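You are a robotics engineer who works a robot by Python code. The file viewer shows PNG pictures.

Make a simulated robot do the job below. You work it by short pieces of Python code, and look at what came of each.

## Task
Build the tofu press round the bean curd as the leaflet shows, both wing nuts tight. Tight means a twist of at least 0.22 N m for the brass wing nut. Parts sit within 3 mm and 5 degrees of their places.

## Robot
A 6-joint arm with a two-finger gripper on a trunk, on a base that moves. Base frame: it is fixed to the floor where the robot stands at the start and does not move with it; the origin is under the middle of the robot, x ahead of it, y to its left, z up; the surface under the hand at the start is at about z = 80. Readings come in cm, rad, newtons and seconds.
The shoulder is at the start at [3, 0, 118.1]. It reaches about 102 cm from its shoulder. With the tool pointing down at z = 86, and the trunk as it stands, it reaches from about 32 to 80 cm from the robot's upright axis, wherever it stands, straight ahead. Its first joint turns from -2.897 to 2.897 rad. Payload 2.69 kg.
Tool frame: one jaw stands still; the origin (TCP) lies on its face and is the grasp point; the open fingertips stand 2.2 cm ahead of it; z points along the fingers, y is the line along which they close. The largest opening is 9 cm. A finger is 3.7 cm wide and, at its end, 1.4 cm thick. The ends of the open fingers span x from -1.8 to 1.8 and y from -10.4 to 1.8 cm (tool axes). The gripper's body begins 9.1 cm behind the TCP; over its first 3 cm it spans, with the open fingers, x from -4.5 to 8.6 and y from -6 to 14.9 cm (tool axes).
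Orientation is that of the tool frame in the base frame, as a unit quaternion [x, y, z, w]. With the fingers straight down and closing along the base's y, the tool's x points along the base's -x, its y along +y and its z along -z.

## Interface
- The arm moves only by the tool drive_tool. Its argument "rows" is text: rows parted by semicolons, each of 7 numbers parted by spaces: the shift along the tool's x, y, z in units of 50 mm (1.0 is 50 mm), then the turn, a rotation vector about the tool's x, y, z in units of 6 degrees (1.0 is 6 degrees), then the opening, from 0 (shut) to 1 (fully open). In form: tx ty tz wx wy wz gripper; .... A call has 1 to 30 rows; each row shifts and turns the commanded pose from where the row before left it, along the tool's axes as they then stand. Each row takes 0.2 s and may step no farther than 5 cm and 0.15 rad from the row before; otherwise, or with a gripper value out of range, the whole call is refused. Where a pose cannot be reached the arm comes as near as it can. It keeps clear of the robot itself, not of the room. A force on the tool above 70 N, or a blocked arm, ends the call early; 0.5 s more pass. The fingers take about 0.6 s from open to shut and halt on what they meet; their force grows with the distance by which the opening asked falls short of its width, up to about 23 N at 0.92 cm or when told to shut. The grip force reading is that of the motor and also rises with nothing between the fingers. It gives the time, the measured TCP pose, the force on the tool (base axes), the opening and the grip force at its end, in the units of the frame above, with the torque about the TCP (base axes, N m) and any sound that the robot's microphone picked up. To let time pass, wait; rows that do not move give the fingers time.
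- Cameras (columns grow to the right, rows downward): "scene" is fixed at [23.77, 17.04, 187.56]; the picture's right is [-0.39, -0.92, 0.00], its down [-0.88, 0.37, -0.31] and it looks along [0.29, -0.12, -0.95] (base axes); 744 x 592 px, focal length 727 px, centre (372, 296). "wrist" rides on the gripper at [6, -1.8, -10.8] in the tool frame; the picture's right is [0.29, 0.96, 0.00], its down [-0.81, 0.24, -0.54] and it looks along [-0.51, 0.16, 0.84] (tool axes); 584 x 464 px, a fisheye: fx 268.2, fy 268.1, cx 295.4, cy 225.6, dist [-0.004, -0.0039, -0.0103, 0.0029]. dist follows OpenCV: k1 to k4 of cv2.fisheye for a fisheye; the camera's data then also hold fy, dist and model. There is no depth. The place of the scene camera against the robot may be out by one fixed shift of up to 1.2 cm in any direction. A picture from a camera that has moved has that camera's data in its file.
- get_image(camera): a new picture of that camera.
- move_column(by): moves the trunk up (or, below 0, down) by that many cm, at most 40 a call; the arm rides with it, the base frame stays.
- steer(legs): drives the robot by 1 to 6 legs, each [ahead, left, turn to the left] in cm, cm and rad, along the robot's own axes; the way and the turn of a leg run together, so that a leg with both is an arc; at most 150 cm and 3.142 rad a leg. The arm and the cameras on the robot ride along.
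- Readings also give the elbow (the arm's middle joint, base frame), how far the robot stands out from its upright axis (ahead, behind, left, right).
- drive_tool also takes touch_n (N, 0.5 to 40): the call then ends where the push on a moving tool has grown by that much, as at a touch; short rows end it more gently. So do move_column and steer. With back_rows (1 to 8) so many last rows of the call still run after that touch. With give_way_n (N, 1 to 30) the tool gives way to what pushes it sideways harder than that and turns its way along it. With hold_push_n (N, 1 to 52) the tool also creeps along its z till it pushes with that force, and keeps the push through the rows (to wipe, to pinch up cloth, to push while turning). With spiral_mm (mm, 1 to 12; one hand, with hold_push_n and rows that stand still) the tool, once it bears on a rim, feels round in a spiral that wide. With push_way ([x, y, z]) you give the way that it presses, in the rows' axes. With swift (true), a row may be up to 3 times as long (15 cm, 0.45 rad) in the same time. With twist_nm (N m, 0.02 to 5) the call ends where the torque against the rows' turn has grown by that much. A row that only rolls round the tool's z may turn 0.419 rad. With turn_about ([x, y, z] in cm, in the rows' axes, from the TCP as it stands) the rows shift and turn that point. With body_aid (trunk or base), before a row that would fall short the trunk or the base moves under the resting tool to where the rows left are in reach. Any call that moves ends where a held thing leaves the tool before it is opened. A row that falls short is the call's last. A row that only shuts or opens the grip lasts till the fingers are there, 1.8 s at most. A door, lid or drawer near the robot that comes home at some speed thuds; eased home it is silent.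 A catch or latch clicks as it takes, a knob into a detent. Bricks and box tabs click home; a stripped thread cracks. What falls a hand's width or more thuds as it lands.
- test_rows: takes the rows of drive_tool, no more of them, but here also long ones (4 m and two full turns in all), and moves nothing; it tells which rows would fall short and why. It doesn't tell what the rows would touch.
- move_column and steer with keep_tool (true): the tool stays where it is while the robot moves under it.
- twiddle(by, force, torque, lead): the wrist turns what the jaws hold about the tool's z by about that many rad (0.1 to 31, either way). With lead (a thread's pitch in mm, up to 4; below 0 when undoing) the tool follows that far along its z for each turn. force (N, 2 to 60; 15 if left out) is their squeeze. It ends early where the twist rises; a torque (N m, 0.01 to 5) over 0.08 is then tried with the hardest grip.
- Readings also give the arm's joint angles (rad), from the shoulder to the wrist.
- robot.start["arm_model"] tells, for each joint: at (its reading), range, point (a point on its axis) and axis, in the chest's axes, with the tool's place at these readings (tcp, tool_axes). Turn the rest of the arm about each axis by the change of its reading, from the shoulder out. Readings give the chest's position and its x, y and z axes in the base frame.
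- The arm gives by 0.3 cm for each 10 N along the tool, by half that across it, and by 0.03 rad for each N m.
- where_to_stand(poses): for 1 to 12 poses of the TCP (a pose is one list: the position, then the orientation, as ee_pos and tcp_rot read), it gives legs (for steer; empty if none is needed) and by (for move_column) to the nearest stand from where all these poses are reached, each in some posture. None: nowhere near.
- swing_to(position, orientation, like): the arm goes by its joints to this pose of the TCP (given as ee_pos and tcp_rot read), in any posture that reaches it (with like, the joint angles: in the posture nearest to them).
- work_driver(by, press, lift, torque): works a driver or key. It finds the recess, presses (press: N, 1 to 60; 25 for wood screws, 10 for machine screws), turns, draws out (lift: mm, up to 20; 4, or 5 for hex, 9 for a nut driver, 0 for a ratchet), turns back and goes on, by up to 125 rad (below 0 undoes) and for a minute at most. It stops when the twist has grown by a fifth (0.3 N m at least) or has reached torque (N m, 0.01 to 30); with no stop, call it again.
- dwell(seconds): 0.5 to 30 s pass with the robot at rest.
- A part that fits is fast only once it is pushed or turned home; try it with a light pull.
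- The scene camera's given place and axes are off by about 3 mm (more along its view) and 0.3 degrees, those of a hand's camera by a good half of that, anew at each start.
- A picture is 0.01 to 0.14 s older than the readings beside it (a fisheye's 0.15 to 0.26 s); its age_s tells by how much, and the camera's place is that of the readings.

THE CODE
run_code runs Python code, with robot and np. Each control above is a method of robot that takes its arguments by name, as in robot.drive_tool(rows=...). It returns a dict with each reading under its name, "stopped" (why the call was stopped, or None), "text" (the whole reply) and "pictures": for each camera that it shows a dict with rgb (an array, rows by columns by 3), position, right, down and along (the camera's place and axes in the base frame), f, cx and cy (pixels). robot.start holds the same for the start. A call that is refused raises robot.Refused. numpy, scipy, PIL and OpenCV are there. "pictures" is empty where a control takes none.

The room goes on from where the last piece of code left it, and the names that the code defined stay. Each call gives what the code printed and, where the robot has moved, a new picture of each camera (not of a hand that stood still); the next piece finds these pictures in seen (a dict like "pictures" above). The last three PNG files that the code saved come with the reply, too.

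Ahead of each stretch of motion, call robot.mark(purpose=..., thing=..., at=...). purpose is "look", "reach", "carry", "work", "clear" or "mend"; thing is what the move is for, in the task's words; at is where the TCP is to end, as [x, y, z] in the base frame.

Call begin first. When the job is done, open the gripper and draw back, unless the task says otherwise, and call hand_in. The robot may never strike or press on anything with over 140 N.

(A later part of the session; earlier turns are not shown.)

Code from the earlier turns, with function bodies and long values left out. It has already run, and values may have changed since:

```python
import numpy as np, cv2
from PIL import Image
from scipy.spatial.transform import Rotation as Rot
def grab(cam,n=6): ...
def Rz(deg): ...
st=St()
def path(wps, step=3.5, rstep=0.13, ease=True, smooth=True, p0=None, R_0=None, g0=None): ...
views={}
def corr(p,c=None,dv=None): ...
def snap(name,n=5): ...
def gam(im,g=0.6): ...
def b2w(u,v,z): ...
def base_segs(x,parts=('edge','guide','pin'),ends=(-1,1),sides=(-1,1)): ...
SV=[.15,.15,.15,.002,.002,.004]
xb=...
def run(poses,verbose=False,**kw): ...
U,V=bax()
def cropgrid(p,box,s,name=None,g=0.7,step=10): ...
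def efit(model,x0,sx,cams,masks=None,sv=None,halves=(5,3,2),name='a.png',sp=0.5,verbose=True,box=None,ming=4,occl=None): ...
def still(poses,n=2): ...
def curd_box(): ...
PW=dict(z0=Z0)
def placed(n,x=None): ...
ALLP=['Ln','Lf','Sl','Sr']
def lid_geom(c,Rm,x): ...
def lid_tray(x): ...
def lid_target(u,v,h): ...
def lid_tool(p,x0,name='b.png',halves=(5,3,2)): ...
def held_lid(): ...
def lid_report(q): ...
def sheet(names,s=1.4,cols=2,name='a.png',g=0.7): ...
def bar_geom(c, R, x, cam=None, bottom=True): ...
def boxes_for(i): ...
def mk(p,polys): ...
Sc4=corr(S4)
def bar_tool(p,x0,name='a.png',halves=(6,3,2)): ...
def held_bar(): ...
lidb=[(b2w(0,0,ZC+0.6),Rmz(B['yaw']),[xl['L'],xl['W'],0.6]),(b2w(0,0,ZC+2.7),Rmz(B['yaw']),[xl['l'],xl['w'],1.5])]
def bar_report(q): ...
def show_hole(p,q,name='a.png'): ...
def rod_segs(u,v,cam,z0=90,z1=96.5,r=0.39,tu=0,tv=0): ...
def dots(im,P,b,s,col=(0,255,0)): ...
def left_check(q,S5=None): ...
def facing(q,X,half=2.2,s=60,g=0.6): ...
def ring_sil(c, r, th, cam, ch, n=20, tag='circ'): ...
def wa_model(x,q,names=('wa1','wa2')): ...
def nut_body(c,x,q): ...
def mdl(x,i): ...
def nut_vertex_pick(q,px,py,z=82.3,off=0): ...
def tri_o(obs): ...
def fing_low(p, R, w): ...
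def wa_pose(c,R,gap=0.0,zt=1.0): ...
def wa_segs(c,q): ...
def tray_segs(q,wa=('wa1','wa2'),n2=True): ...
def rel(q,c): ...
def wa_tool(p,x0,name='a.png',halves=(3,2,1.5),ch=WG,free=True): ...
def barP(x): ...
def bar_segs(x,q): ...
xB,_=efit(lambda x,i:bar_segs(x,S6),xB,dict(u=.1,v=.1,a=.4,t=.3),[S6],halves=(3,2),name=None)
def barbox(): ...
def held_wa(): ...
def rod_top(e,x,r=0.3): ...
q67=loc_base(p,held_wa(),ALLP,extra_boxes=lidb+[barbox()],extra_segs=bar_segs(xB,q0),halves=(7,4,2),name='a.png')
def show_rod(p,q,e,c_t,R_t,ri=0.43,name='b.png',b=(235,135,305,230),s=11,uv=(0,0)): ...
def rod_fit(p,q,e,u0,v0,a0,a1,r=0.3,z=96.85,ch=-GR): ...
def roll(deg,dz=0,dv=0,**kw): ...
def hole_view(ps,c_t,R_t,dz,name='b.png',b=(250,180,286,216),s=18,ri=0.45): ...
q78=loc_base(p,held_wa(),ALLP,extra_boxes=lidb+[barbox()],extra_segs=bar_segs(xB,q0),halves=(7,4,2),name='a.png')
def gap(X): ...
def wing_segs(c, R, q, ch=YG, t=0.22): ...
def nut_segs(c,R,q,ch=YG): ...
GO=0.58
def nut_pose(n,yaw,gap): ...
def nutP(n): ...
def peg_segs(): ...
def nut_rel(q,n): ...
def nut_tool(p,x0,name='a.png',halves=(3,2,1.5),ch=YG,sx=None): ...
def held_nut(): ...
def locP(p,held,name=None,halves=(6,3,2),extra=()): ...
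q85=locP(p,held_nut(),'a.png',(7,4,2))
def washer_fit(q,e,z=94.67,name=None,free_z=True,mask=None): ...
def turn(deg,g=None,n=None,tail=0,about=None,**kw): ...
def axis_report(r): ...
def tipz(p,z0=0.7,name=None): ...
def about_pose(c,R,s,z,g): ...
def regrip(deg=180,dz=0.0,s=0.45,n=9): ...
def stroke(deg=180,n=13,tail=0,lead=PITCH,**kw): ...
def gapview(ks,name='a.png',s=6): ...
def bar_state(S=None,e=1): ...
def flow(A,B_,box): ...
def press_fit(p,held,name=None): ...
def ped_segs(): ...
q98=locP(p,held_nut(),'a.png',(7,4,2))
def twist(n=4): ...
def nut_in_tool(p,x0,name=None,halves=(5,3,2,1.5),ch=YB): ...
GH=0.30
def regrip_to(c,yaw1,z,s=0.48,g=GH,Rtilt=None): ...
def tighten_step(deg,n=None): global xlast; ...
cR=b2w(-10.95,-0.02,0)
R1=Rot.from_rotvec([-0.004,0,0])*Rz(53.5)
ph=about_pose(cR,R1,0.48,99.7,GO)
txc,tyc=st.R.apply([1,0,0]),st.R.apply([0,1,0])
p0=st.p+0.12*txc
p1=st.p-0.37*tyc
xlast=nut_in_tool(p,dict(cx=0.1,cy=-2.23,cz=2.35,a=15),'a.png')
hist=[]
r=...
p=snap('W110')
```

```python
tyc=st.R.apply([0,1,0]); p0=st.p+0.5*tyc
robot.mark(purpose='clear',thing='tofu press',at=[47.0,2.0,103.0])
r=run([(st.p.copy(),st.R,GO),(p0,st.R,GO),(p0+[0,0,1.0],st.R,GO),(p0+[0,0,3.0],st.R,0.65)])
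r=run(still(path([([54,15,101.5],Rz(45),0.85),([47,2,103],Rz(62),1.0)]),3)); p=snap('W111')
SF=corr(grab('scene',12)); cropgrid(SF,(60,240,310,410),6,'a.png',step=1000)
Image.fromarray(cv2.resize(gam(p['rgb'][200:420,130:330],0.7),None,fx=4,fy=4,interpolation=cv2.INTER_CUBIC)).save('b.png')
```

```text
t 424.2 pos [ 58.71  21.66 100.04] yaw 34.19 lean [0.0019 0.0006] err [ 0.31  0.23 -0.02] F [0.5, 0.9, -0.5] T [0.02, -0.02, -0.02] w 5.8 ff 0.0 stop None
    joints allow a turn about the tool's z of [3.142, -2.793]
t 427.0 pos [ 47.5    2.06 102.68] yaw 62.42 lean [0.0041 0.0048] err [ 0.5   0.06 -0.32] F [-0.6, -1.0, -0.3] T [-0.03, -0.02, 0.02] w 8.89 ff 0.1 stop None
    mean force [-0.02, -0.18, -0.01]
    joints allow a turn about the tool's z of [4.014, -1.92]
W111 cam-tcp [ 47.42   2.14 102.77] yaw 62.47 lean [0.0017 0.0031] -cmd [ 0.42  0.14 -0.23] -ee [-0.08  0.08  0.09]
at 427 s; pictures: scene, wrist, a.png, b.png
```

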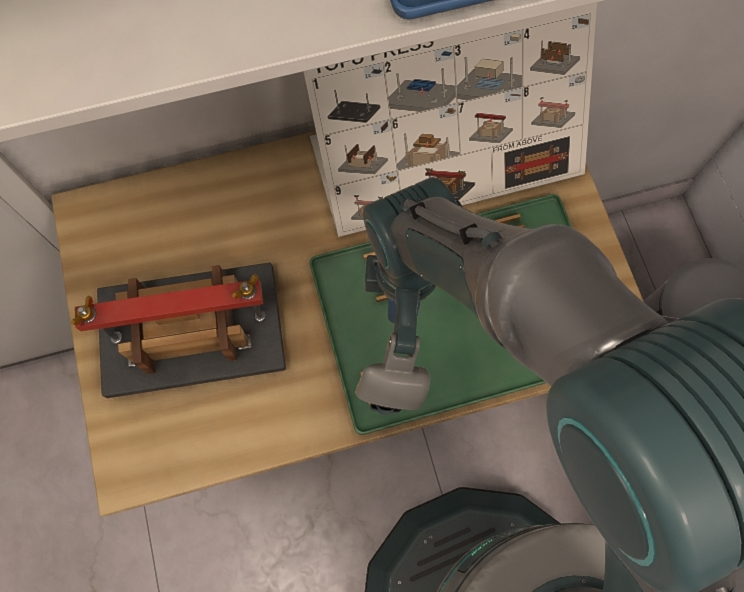

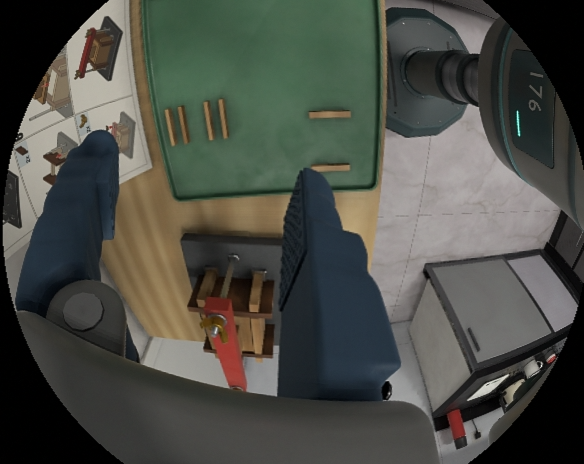

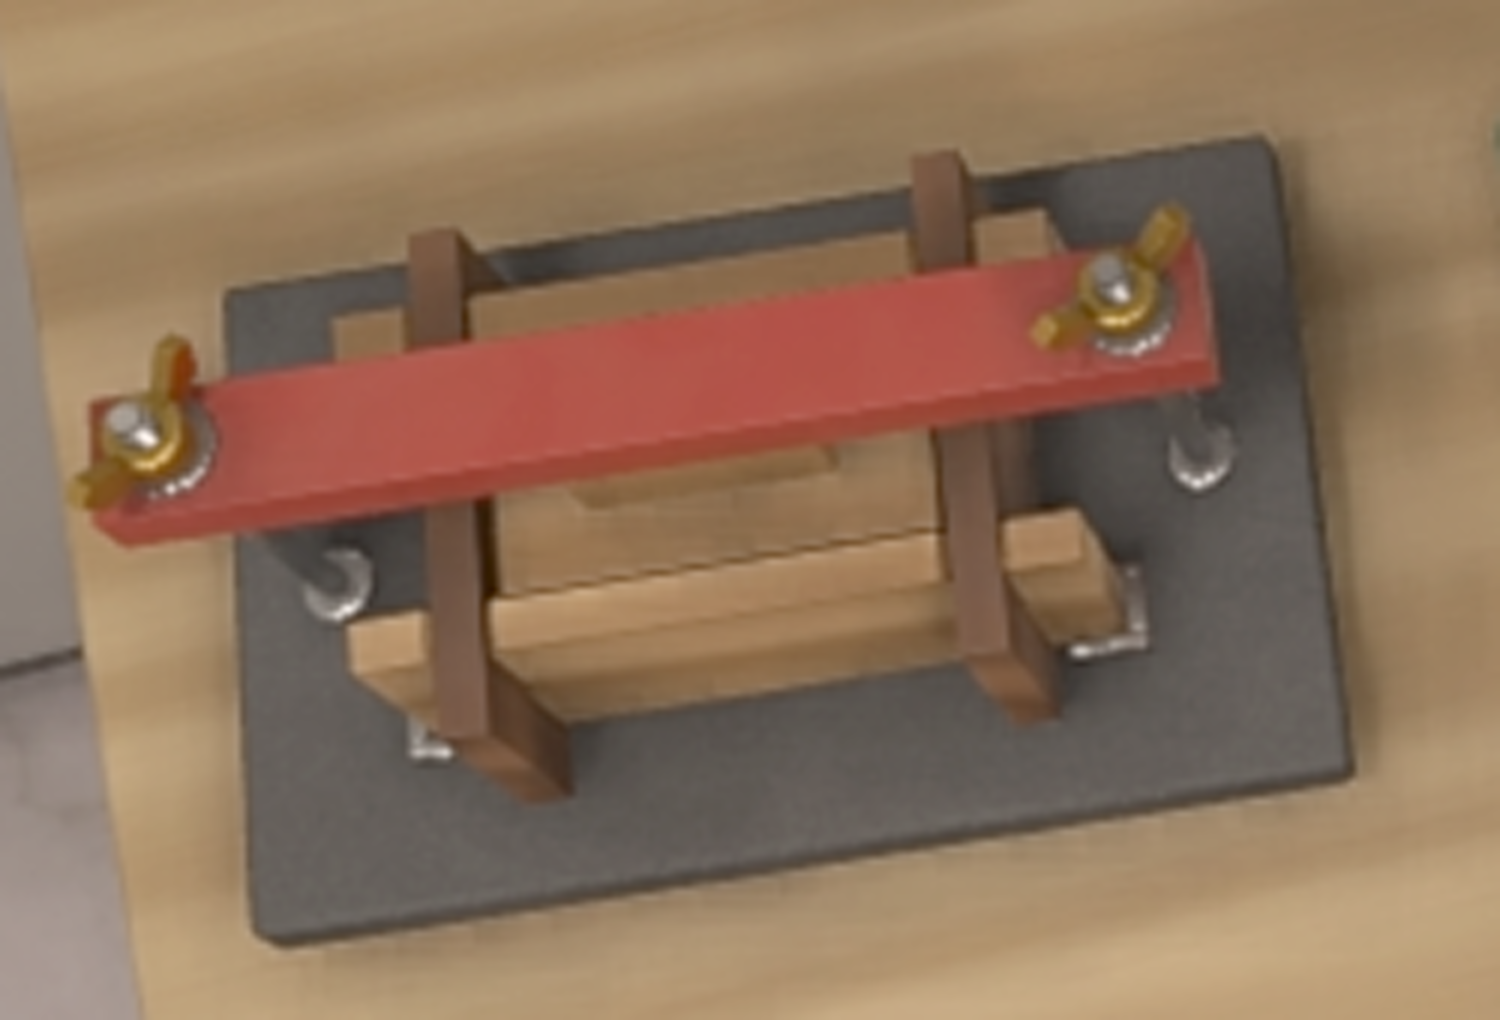

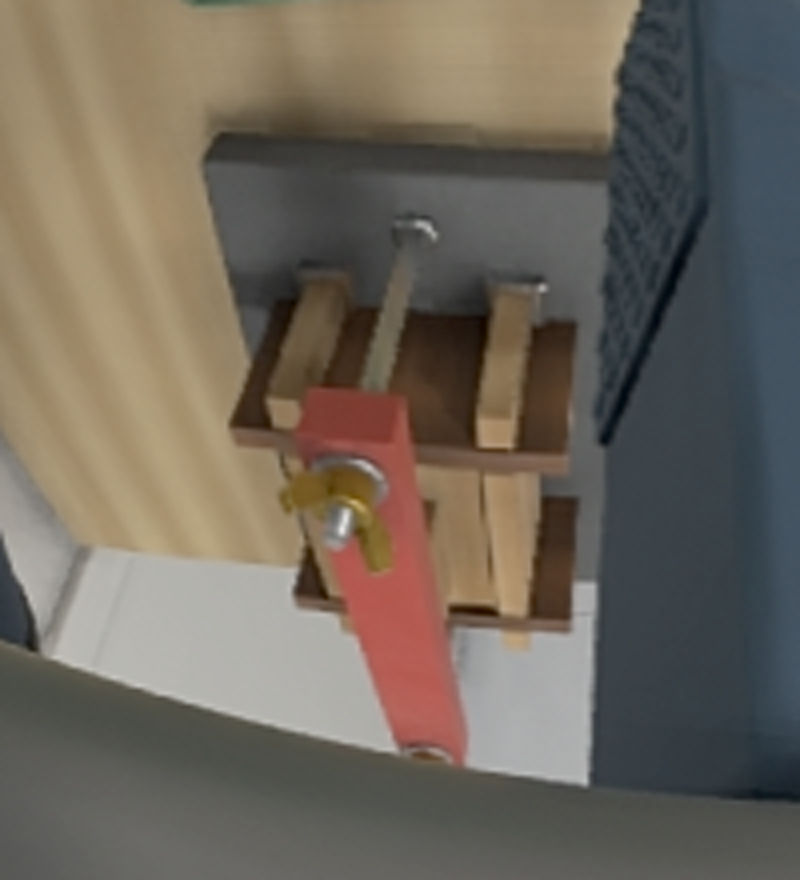

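```python
for nm,b,A in[('base corner',(95,370,125,400),Sc4),('base far corner',(260,255,290,280),Sc4),('left short wall',(130,345,160,376),Sc4),('right short wall',(215,335,240,364),Sc4),('front long wall end',(114,340,130,356),Sc4),('back long wall end',(222,270,240,281),Sc4),('lid handle foot',(152,319,205,329),Sc4)]:
    try: print(nm,(flow(A,SF,b)/7).round(2),'cm')
    except Exception as ex: print(nm,'no fit')
xf,_=efit(lambda x,i:bar_segs(x,SF),xB,dict(u=.1,v=.1,z=.2,a=.4,t=.6),[SF],halves=(3,2),name=None)
print('walls',{k:round(float(v),2) for k,v in PW.items()})
Sb=base_segs(xb,('edge','guide')); vs=[q98,q85,q78,q67]
def wm(x,i):
    S=list(Sb)
    for w_ in ALLP: S+=placed(w_,x)[0]
    return S
def wo(x,i): return [curd_box()]+lidb+[barbox()]+[b for w_ in ALLP for b in placed(w_,x)[1]]
st.d=np.zeros(3); vs=[]
for k in('W107','W110','W104'):
    pk=views[k]; pk['cmd']=(pk['ee']+[0.22,0.15,-0.15],pk['cmd'][1]); vs.append(locP(pk,held_nut()))
sx={w_+k:s for w_ in ALLP for k,s in(('u',.2),('v',.2),('a',1.))}
xq,_=efit(wm,PW,sx,vs+[SF],sv=[SV]*3+[None],halves=(3,2),occl=wo,name=None,ming=6)
```

```text
base corner [-0.01  0.03] cm
base far corner [0.11 0.07] cm
left short wall [-0.    0.05] cm
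right short wall [0.05 0.03] cm
front long wall end [-0.02  0.06] cm
back long wall end [0.05 0.03] cm
lid handle foot [-0.11  0.01] cm
u=0.044(0.037) v=-0.032(0.044) z=94.411(0.123) a=-0.046(0.162) t=0.063(0.444) | n [186] med res 0.12
walls {'z0': 82.65, 'Lnu': -0.02, 'Lnv': -3.83, 'Lna': 0.15, 'Lnh': 0.0, 'Lnt': 0.0, 'Lfu': 0.0, 'Lfv': 3.79, 'Lfa': 0.2, 'Lfh': 0.0, 'Lft': 0.0, 'Slu': 6.0, 'Slv': -0.08, 'Sla': 0.2, 'Slh': 0.0, 'Slt': 0.0, 'Sru': -6.03, 'Srv': 0.03, 'Sra': 0.15, 'Srh': 0.0, 'Srt': 0.0}
 | n [417] med res 0.27
  view 0 dp [-0.275  0.026  0.029] dr [-0.002   0.0006 -0.0008] sd [0.011 0.021 0.012]
tool [63.48 41.78 96.96] in base [11.77 -2.06 96.96] yaw 56.15 -cmd [16.48 39.78 -6.04]
 | n [340] med res 0.22
  view 0 dp [-0.158  0.188  0.034] dr [ 0.0018 -0.0015  0.002 ] sd [0.023 0.017 0.015]
tool [59.04 21.48 96.87] in base [-9.01 -1.51 96.87] yaw 34.75 -cmd [12.04 19.48 -6.13]
 | n [301] med res 0.28
  view 0 dp [ 0.117 -0.036 -0.208] dr [-0.0095 -0.0023 -0.0018] sd [0.015 0.03  0.02 ]
tool [67.1  39.03 96.91] in base [ 9.96  2.11 96.91] yaw -129.92 -cmd [20.1  37.03 -6.09]
Lnu=-0.036(0.011) Lnv=-3.745(0.006) Lna=0.092(0.058) Lfu=-0.006(0.013) Lfv=3.844(0.008) Lfa=0.059(0.076) Slu=6.000(0.009) Slv=0.009(0.012) Sla=-0.002(0.082) Sru=-6.010(0.010) Srv=0.106(0.012) Sra=0.274(0.090) | n [323, 318, 261, 373] med res 0.17
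  view 0 dp [ 0.077 -0.028  0.002] dr [0.0008 0.002  0.001 ] sd [0.023 0.026 0.015]
  view 1 dp [ 0.036 -0.015  0.01 ] dr [ 0.0007  0.0011 -0.0009] sd [0.028 0.026 0.019]
  view 2 dp [-0.012  0.055 -0.043] dr [-0.0026 -0.0005  0.0011] sd [0.031 0.033 0.023]
at 427 s; pictures: none, as the robot has not moved
```

Request:
hand_in()

```text
Handed in.
```

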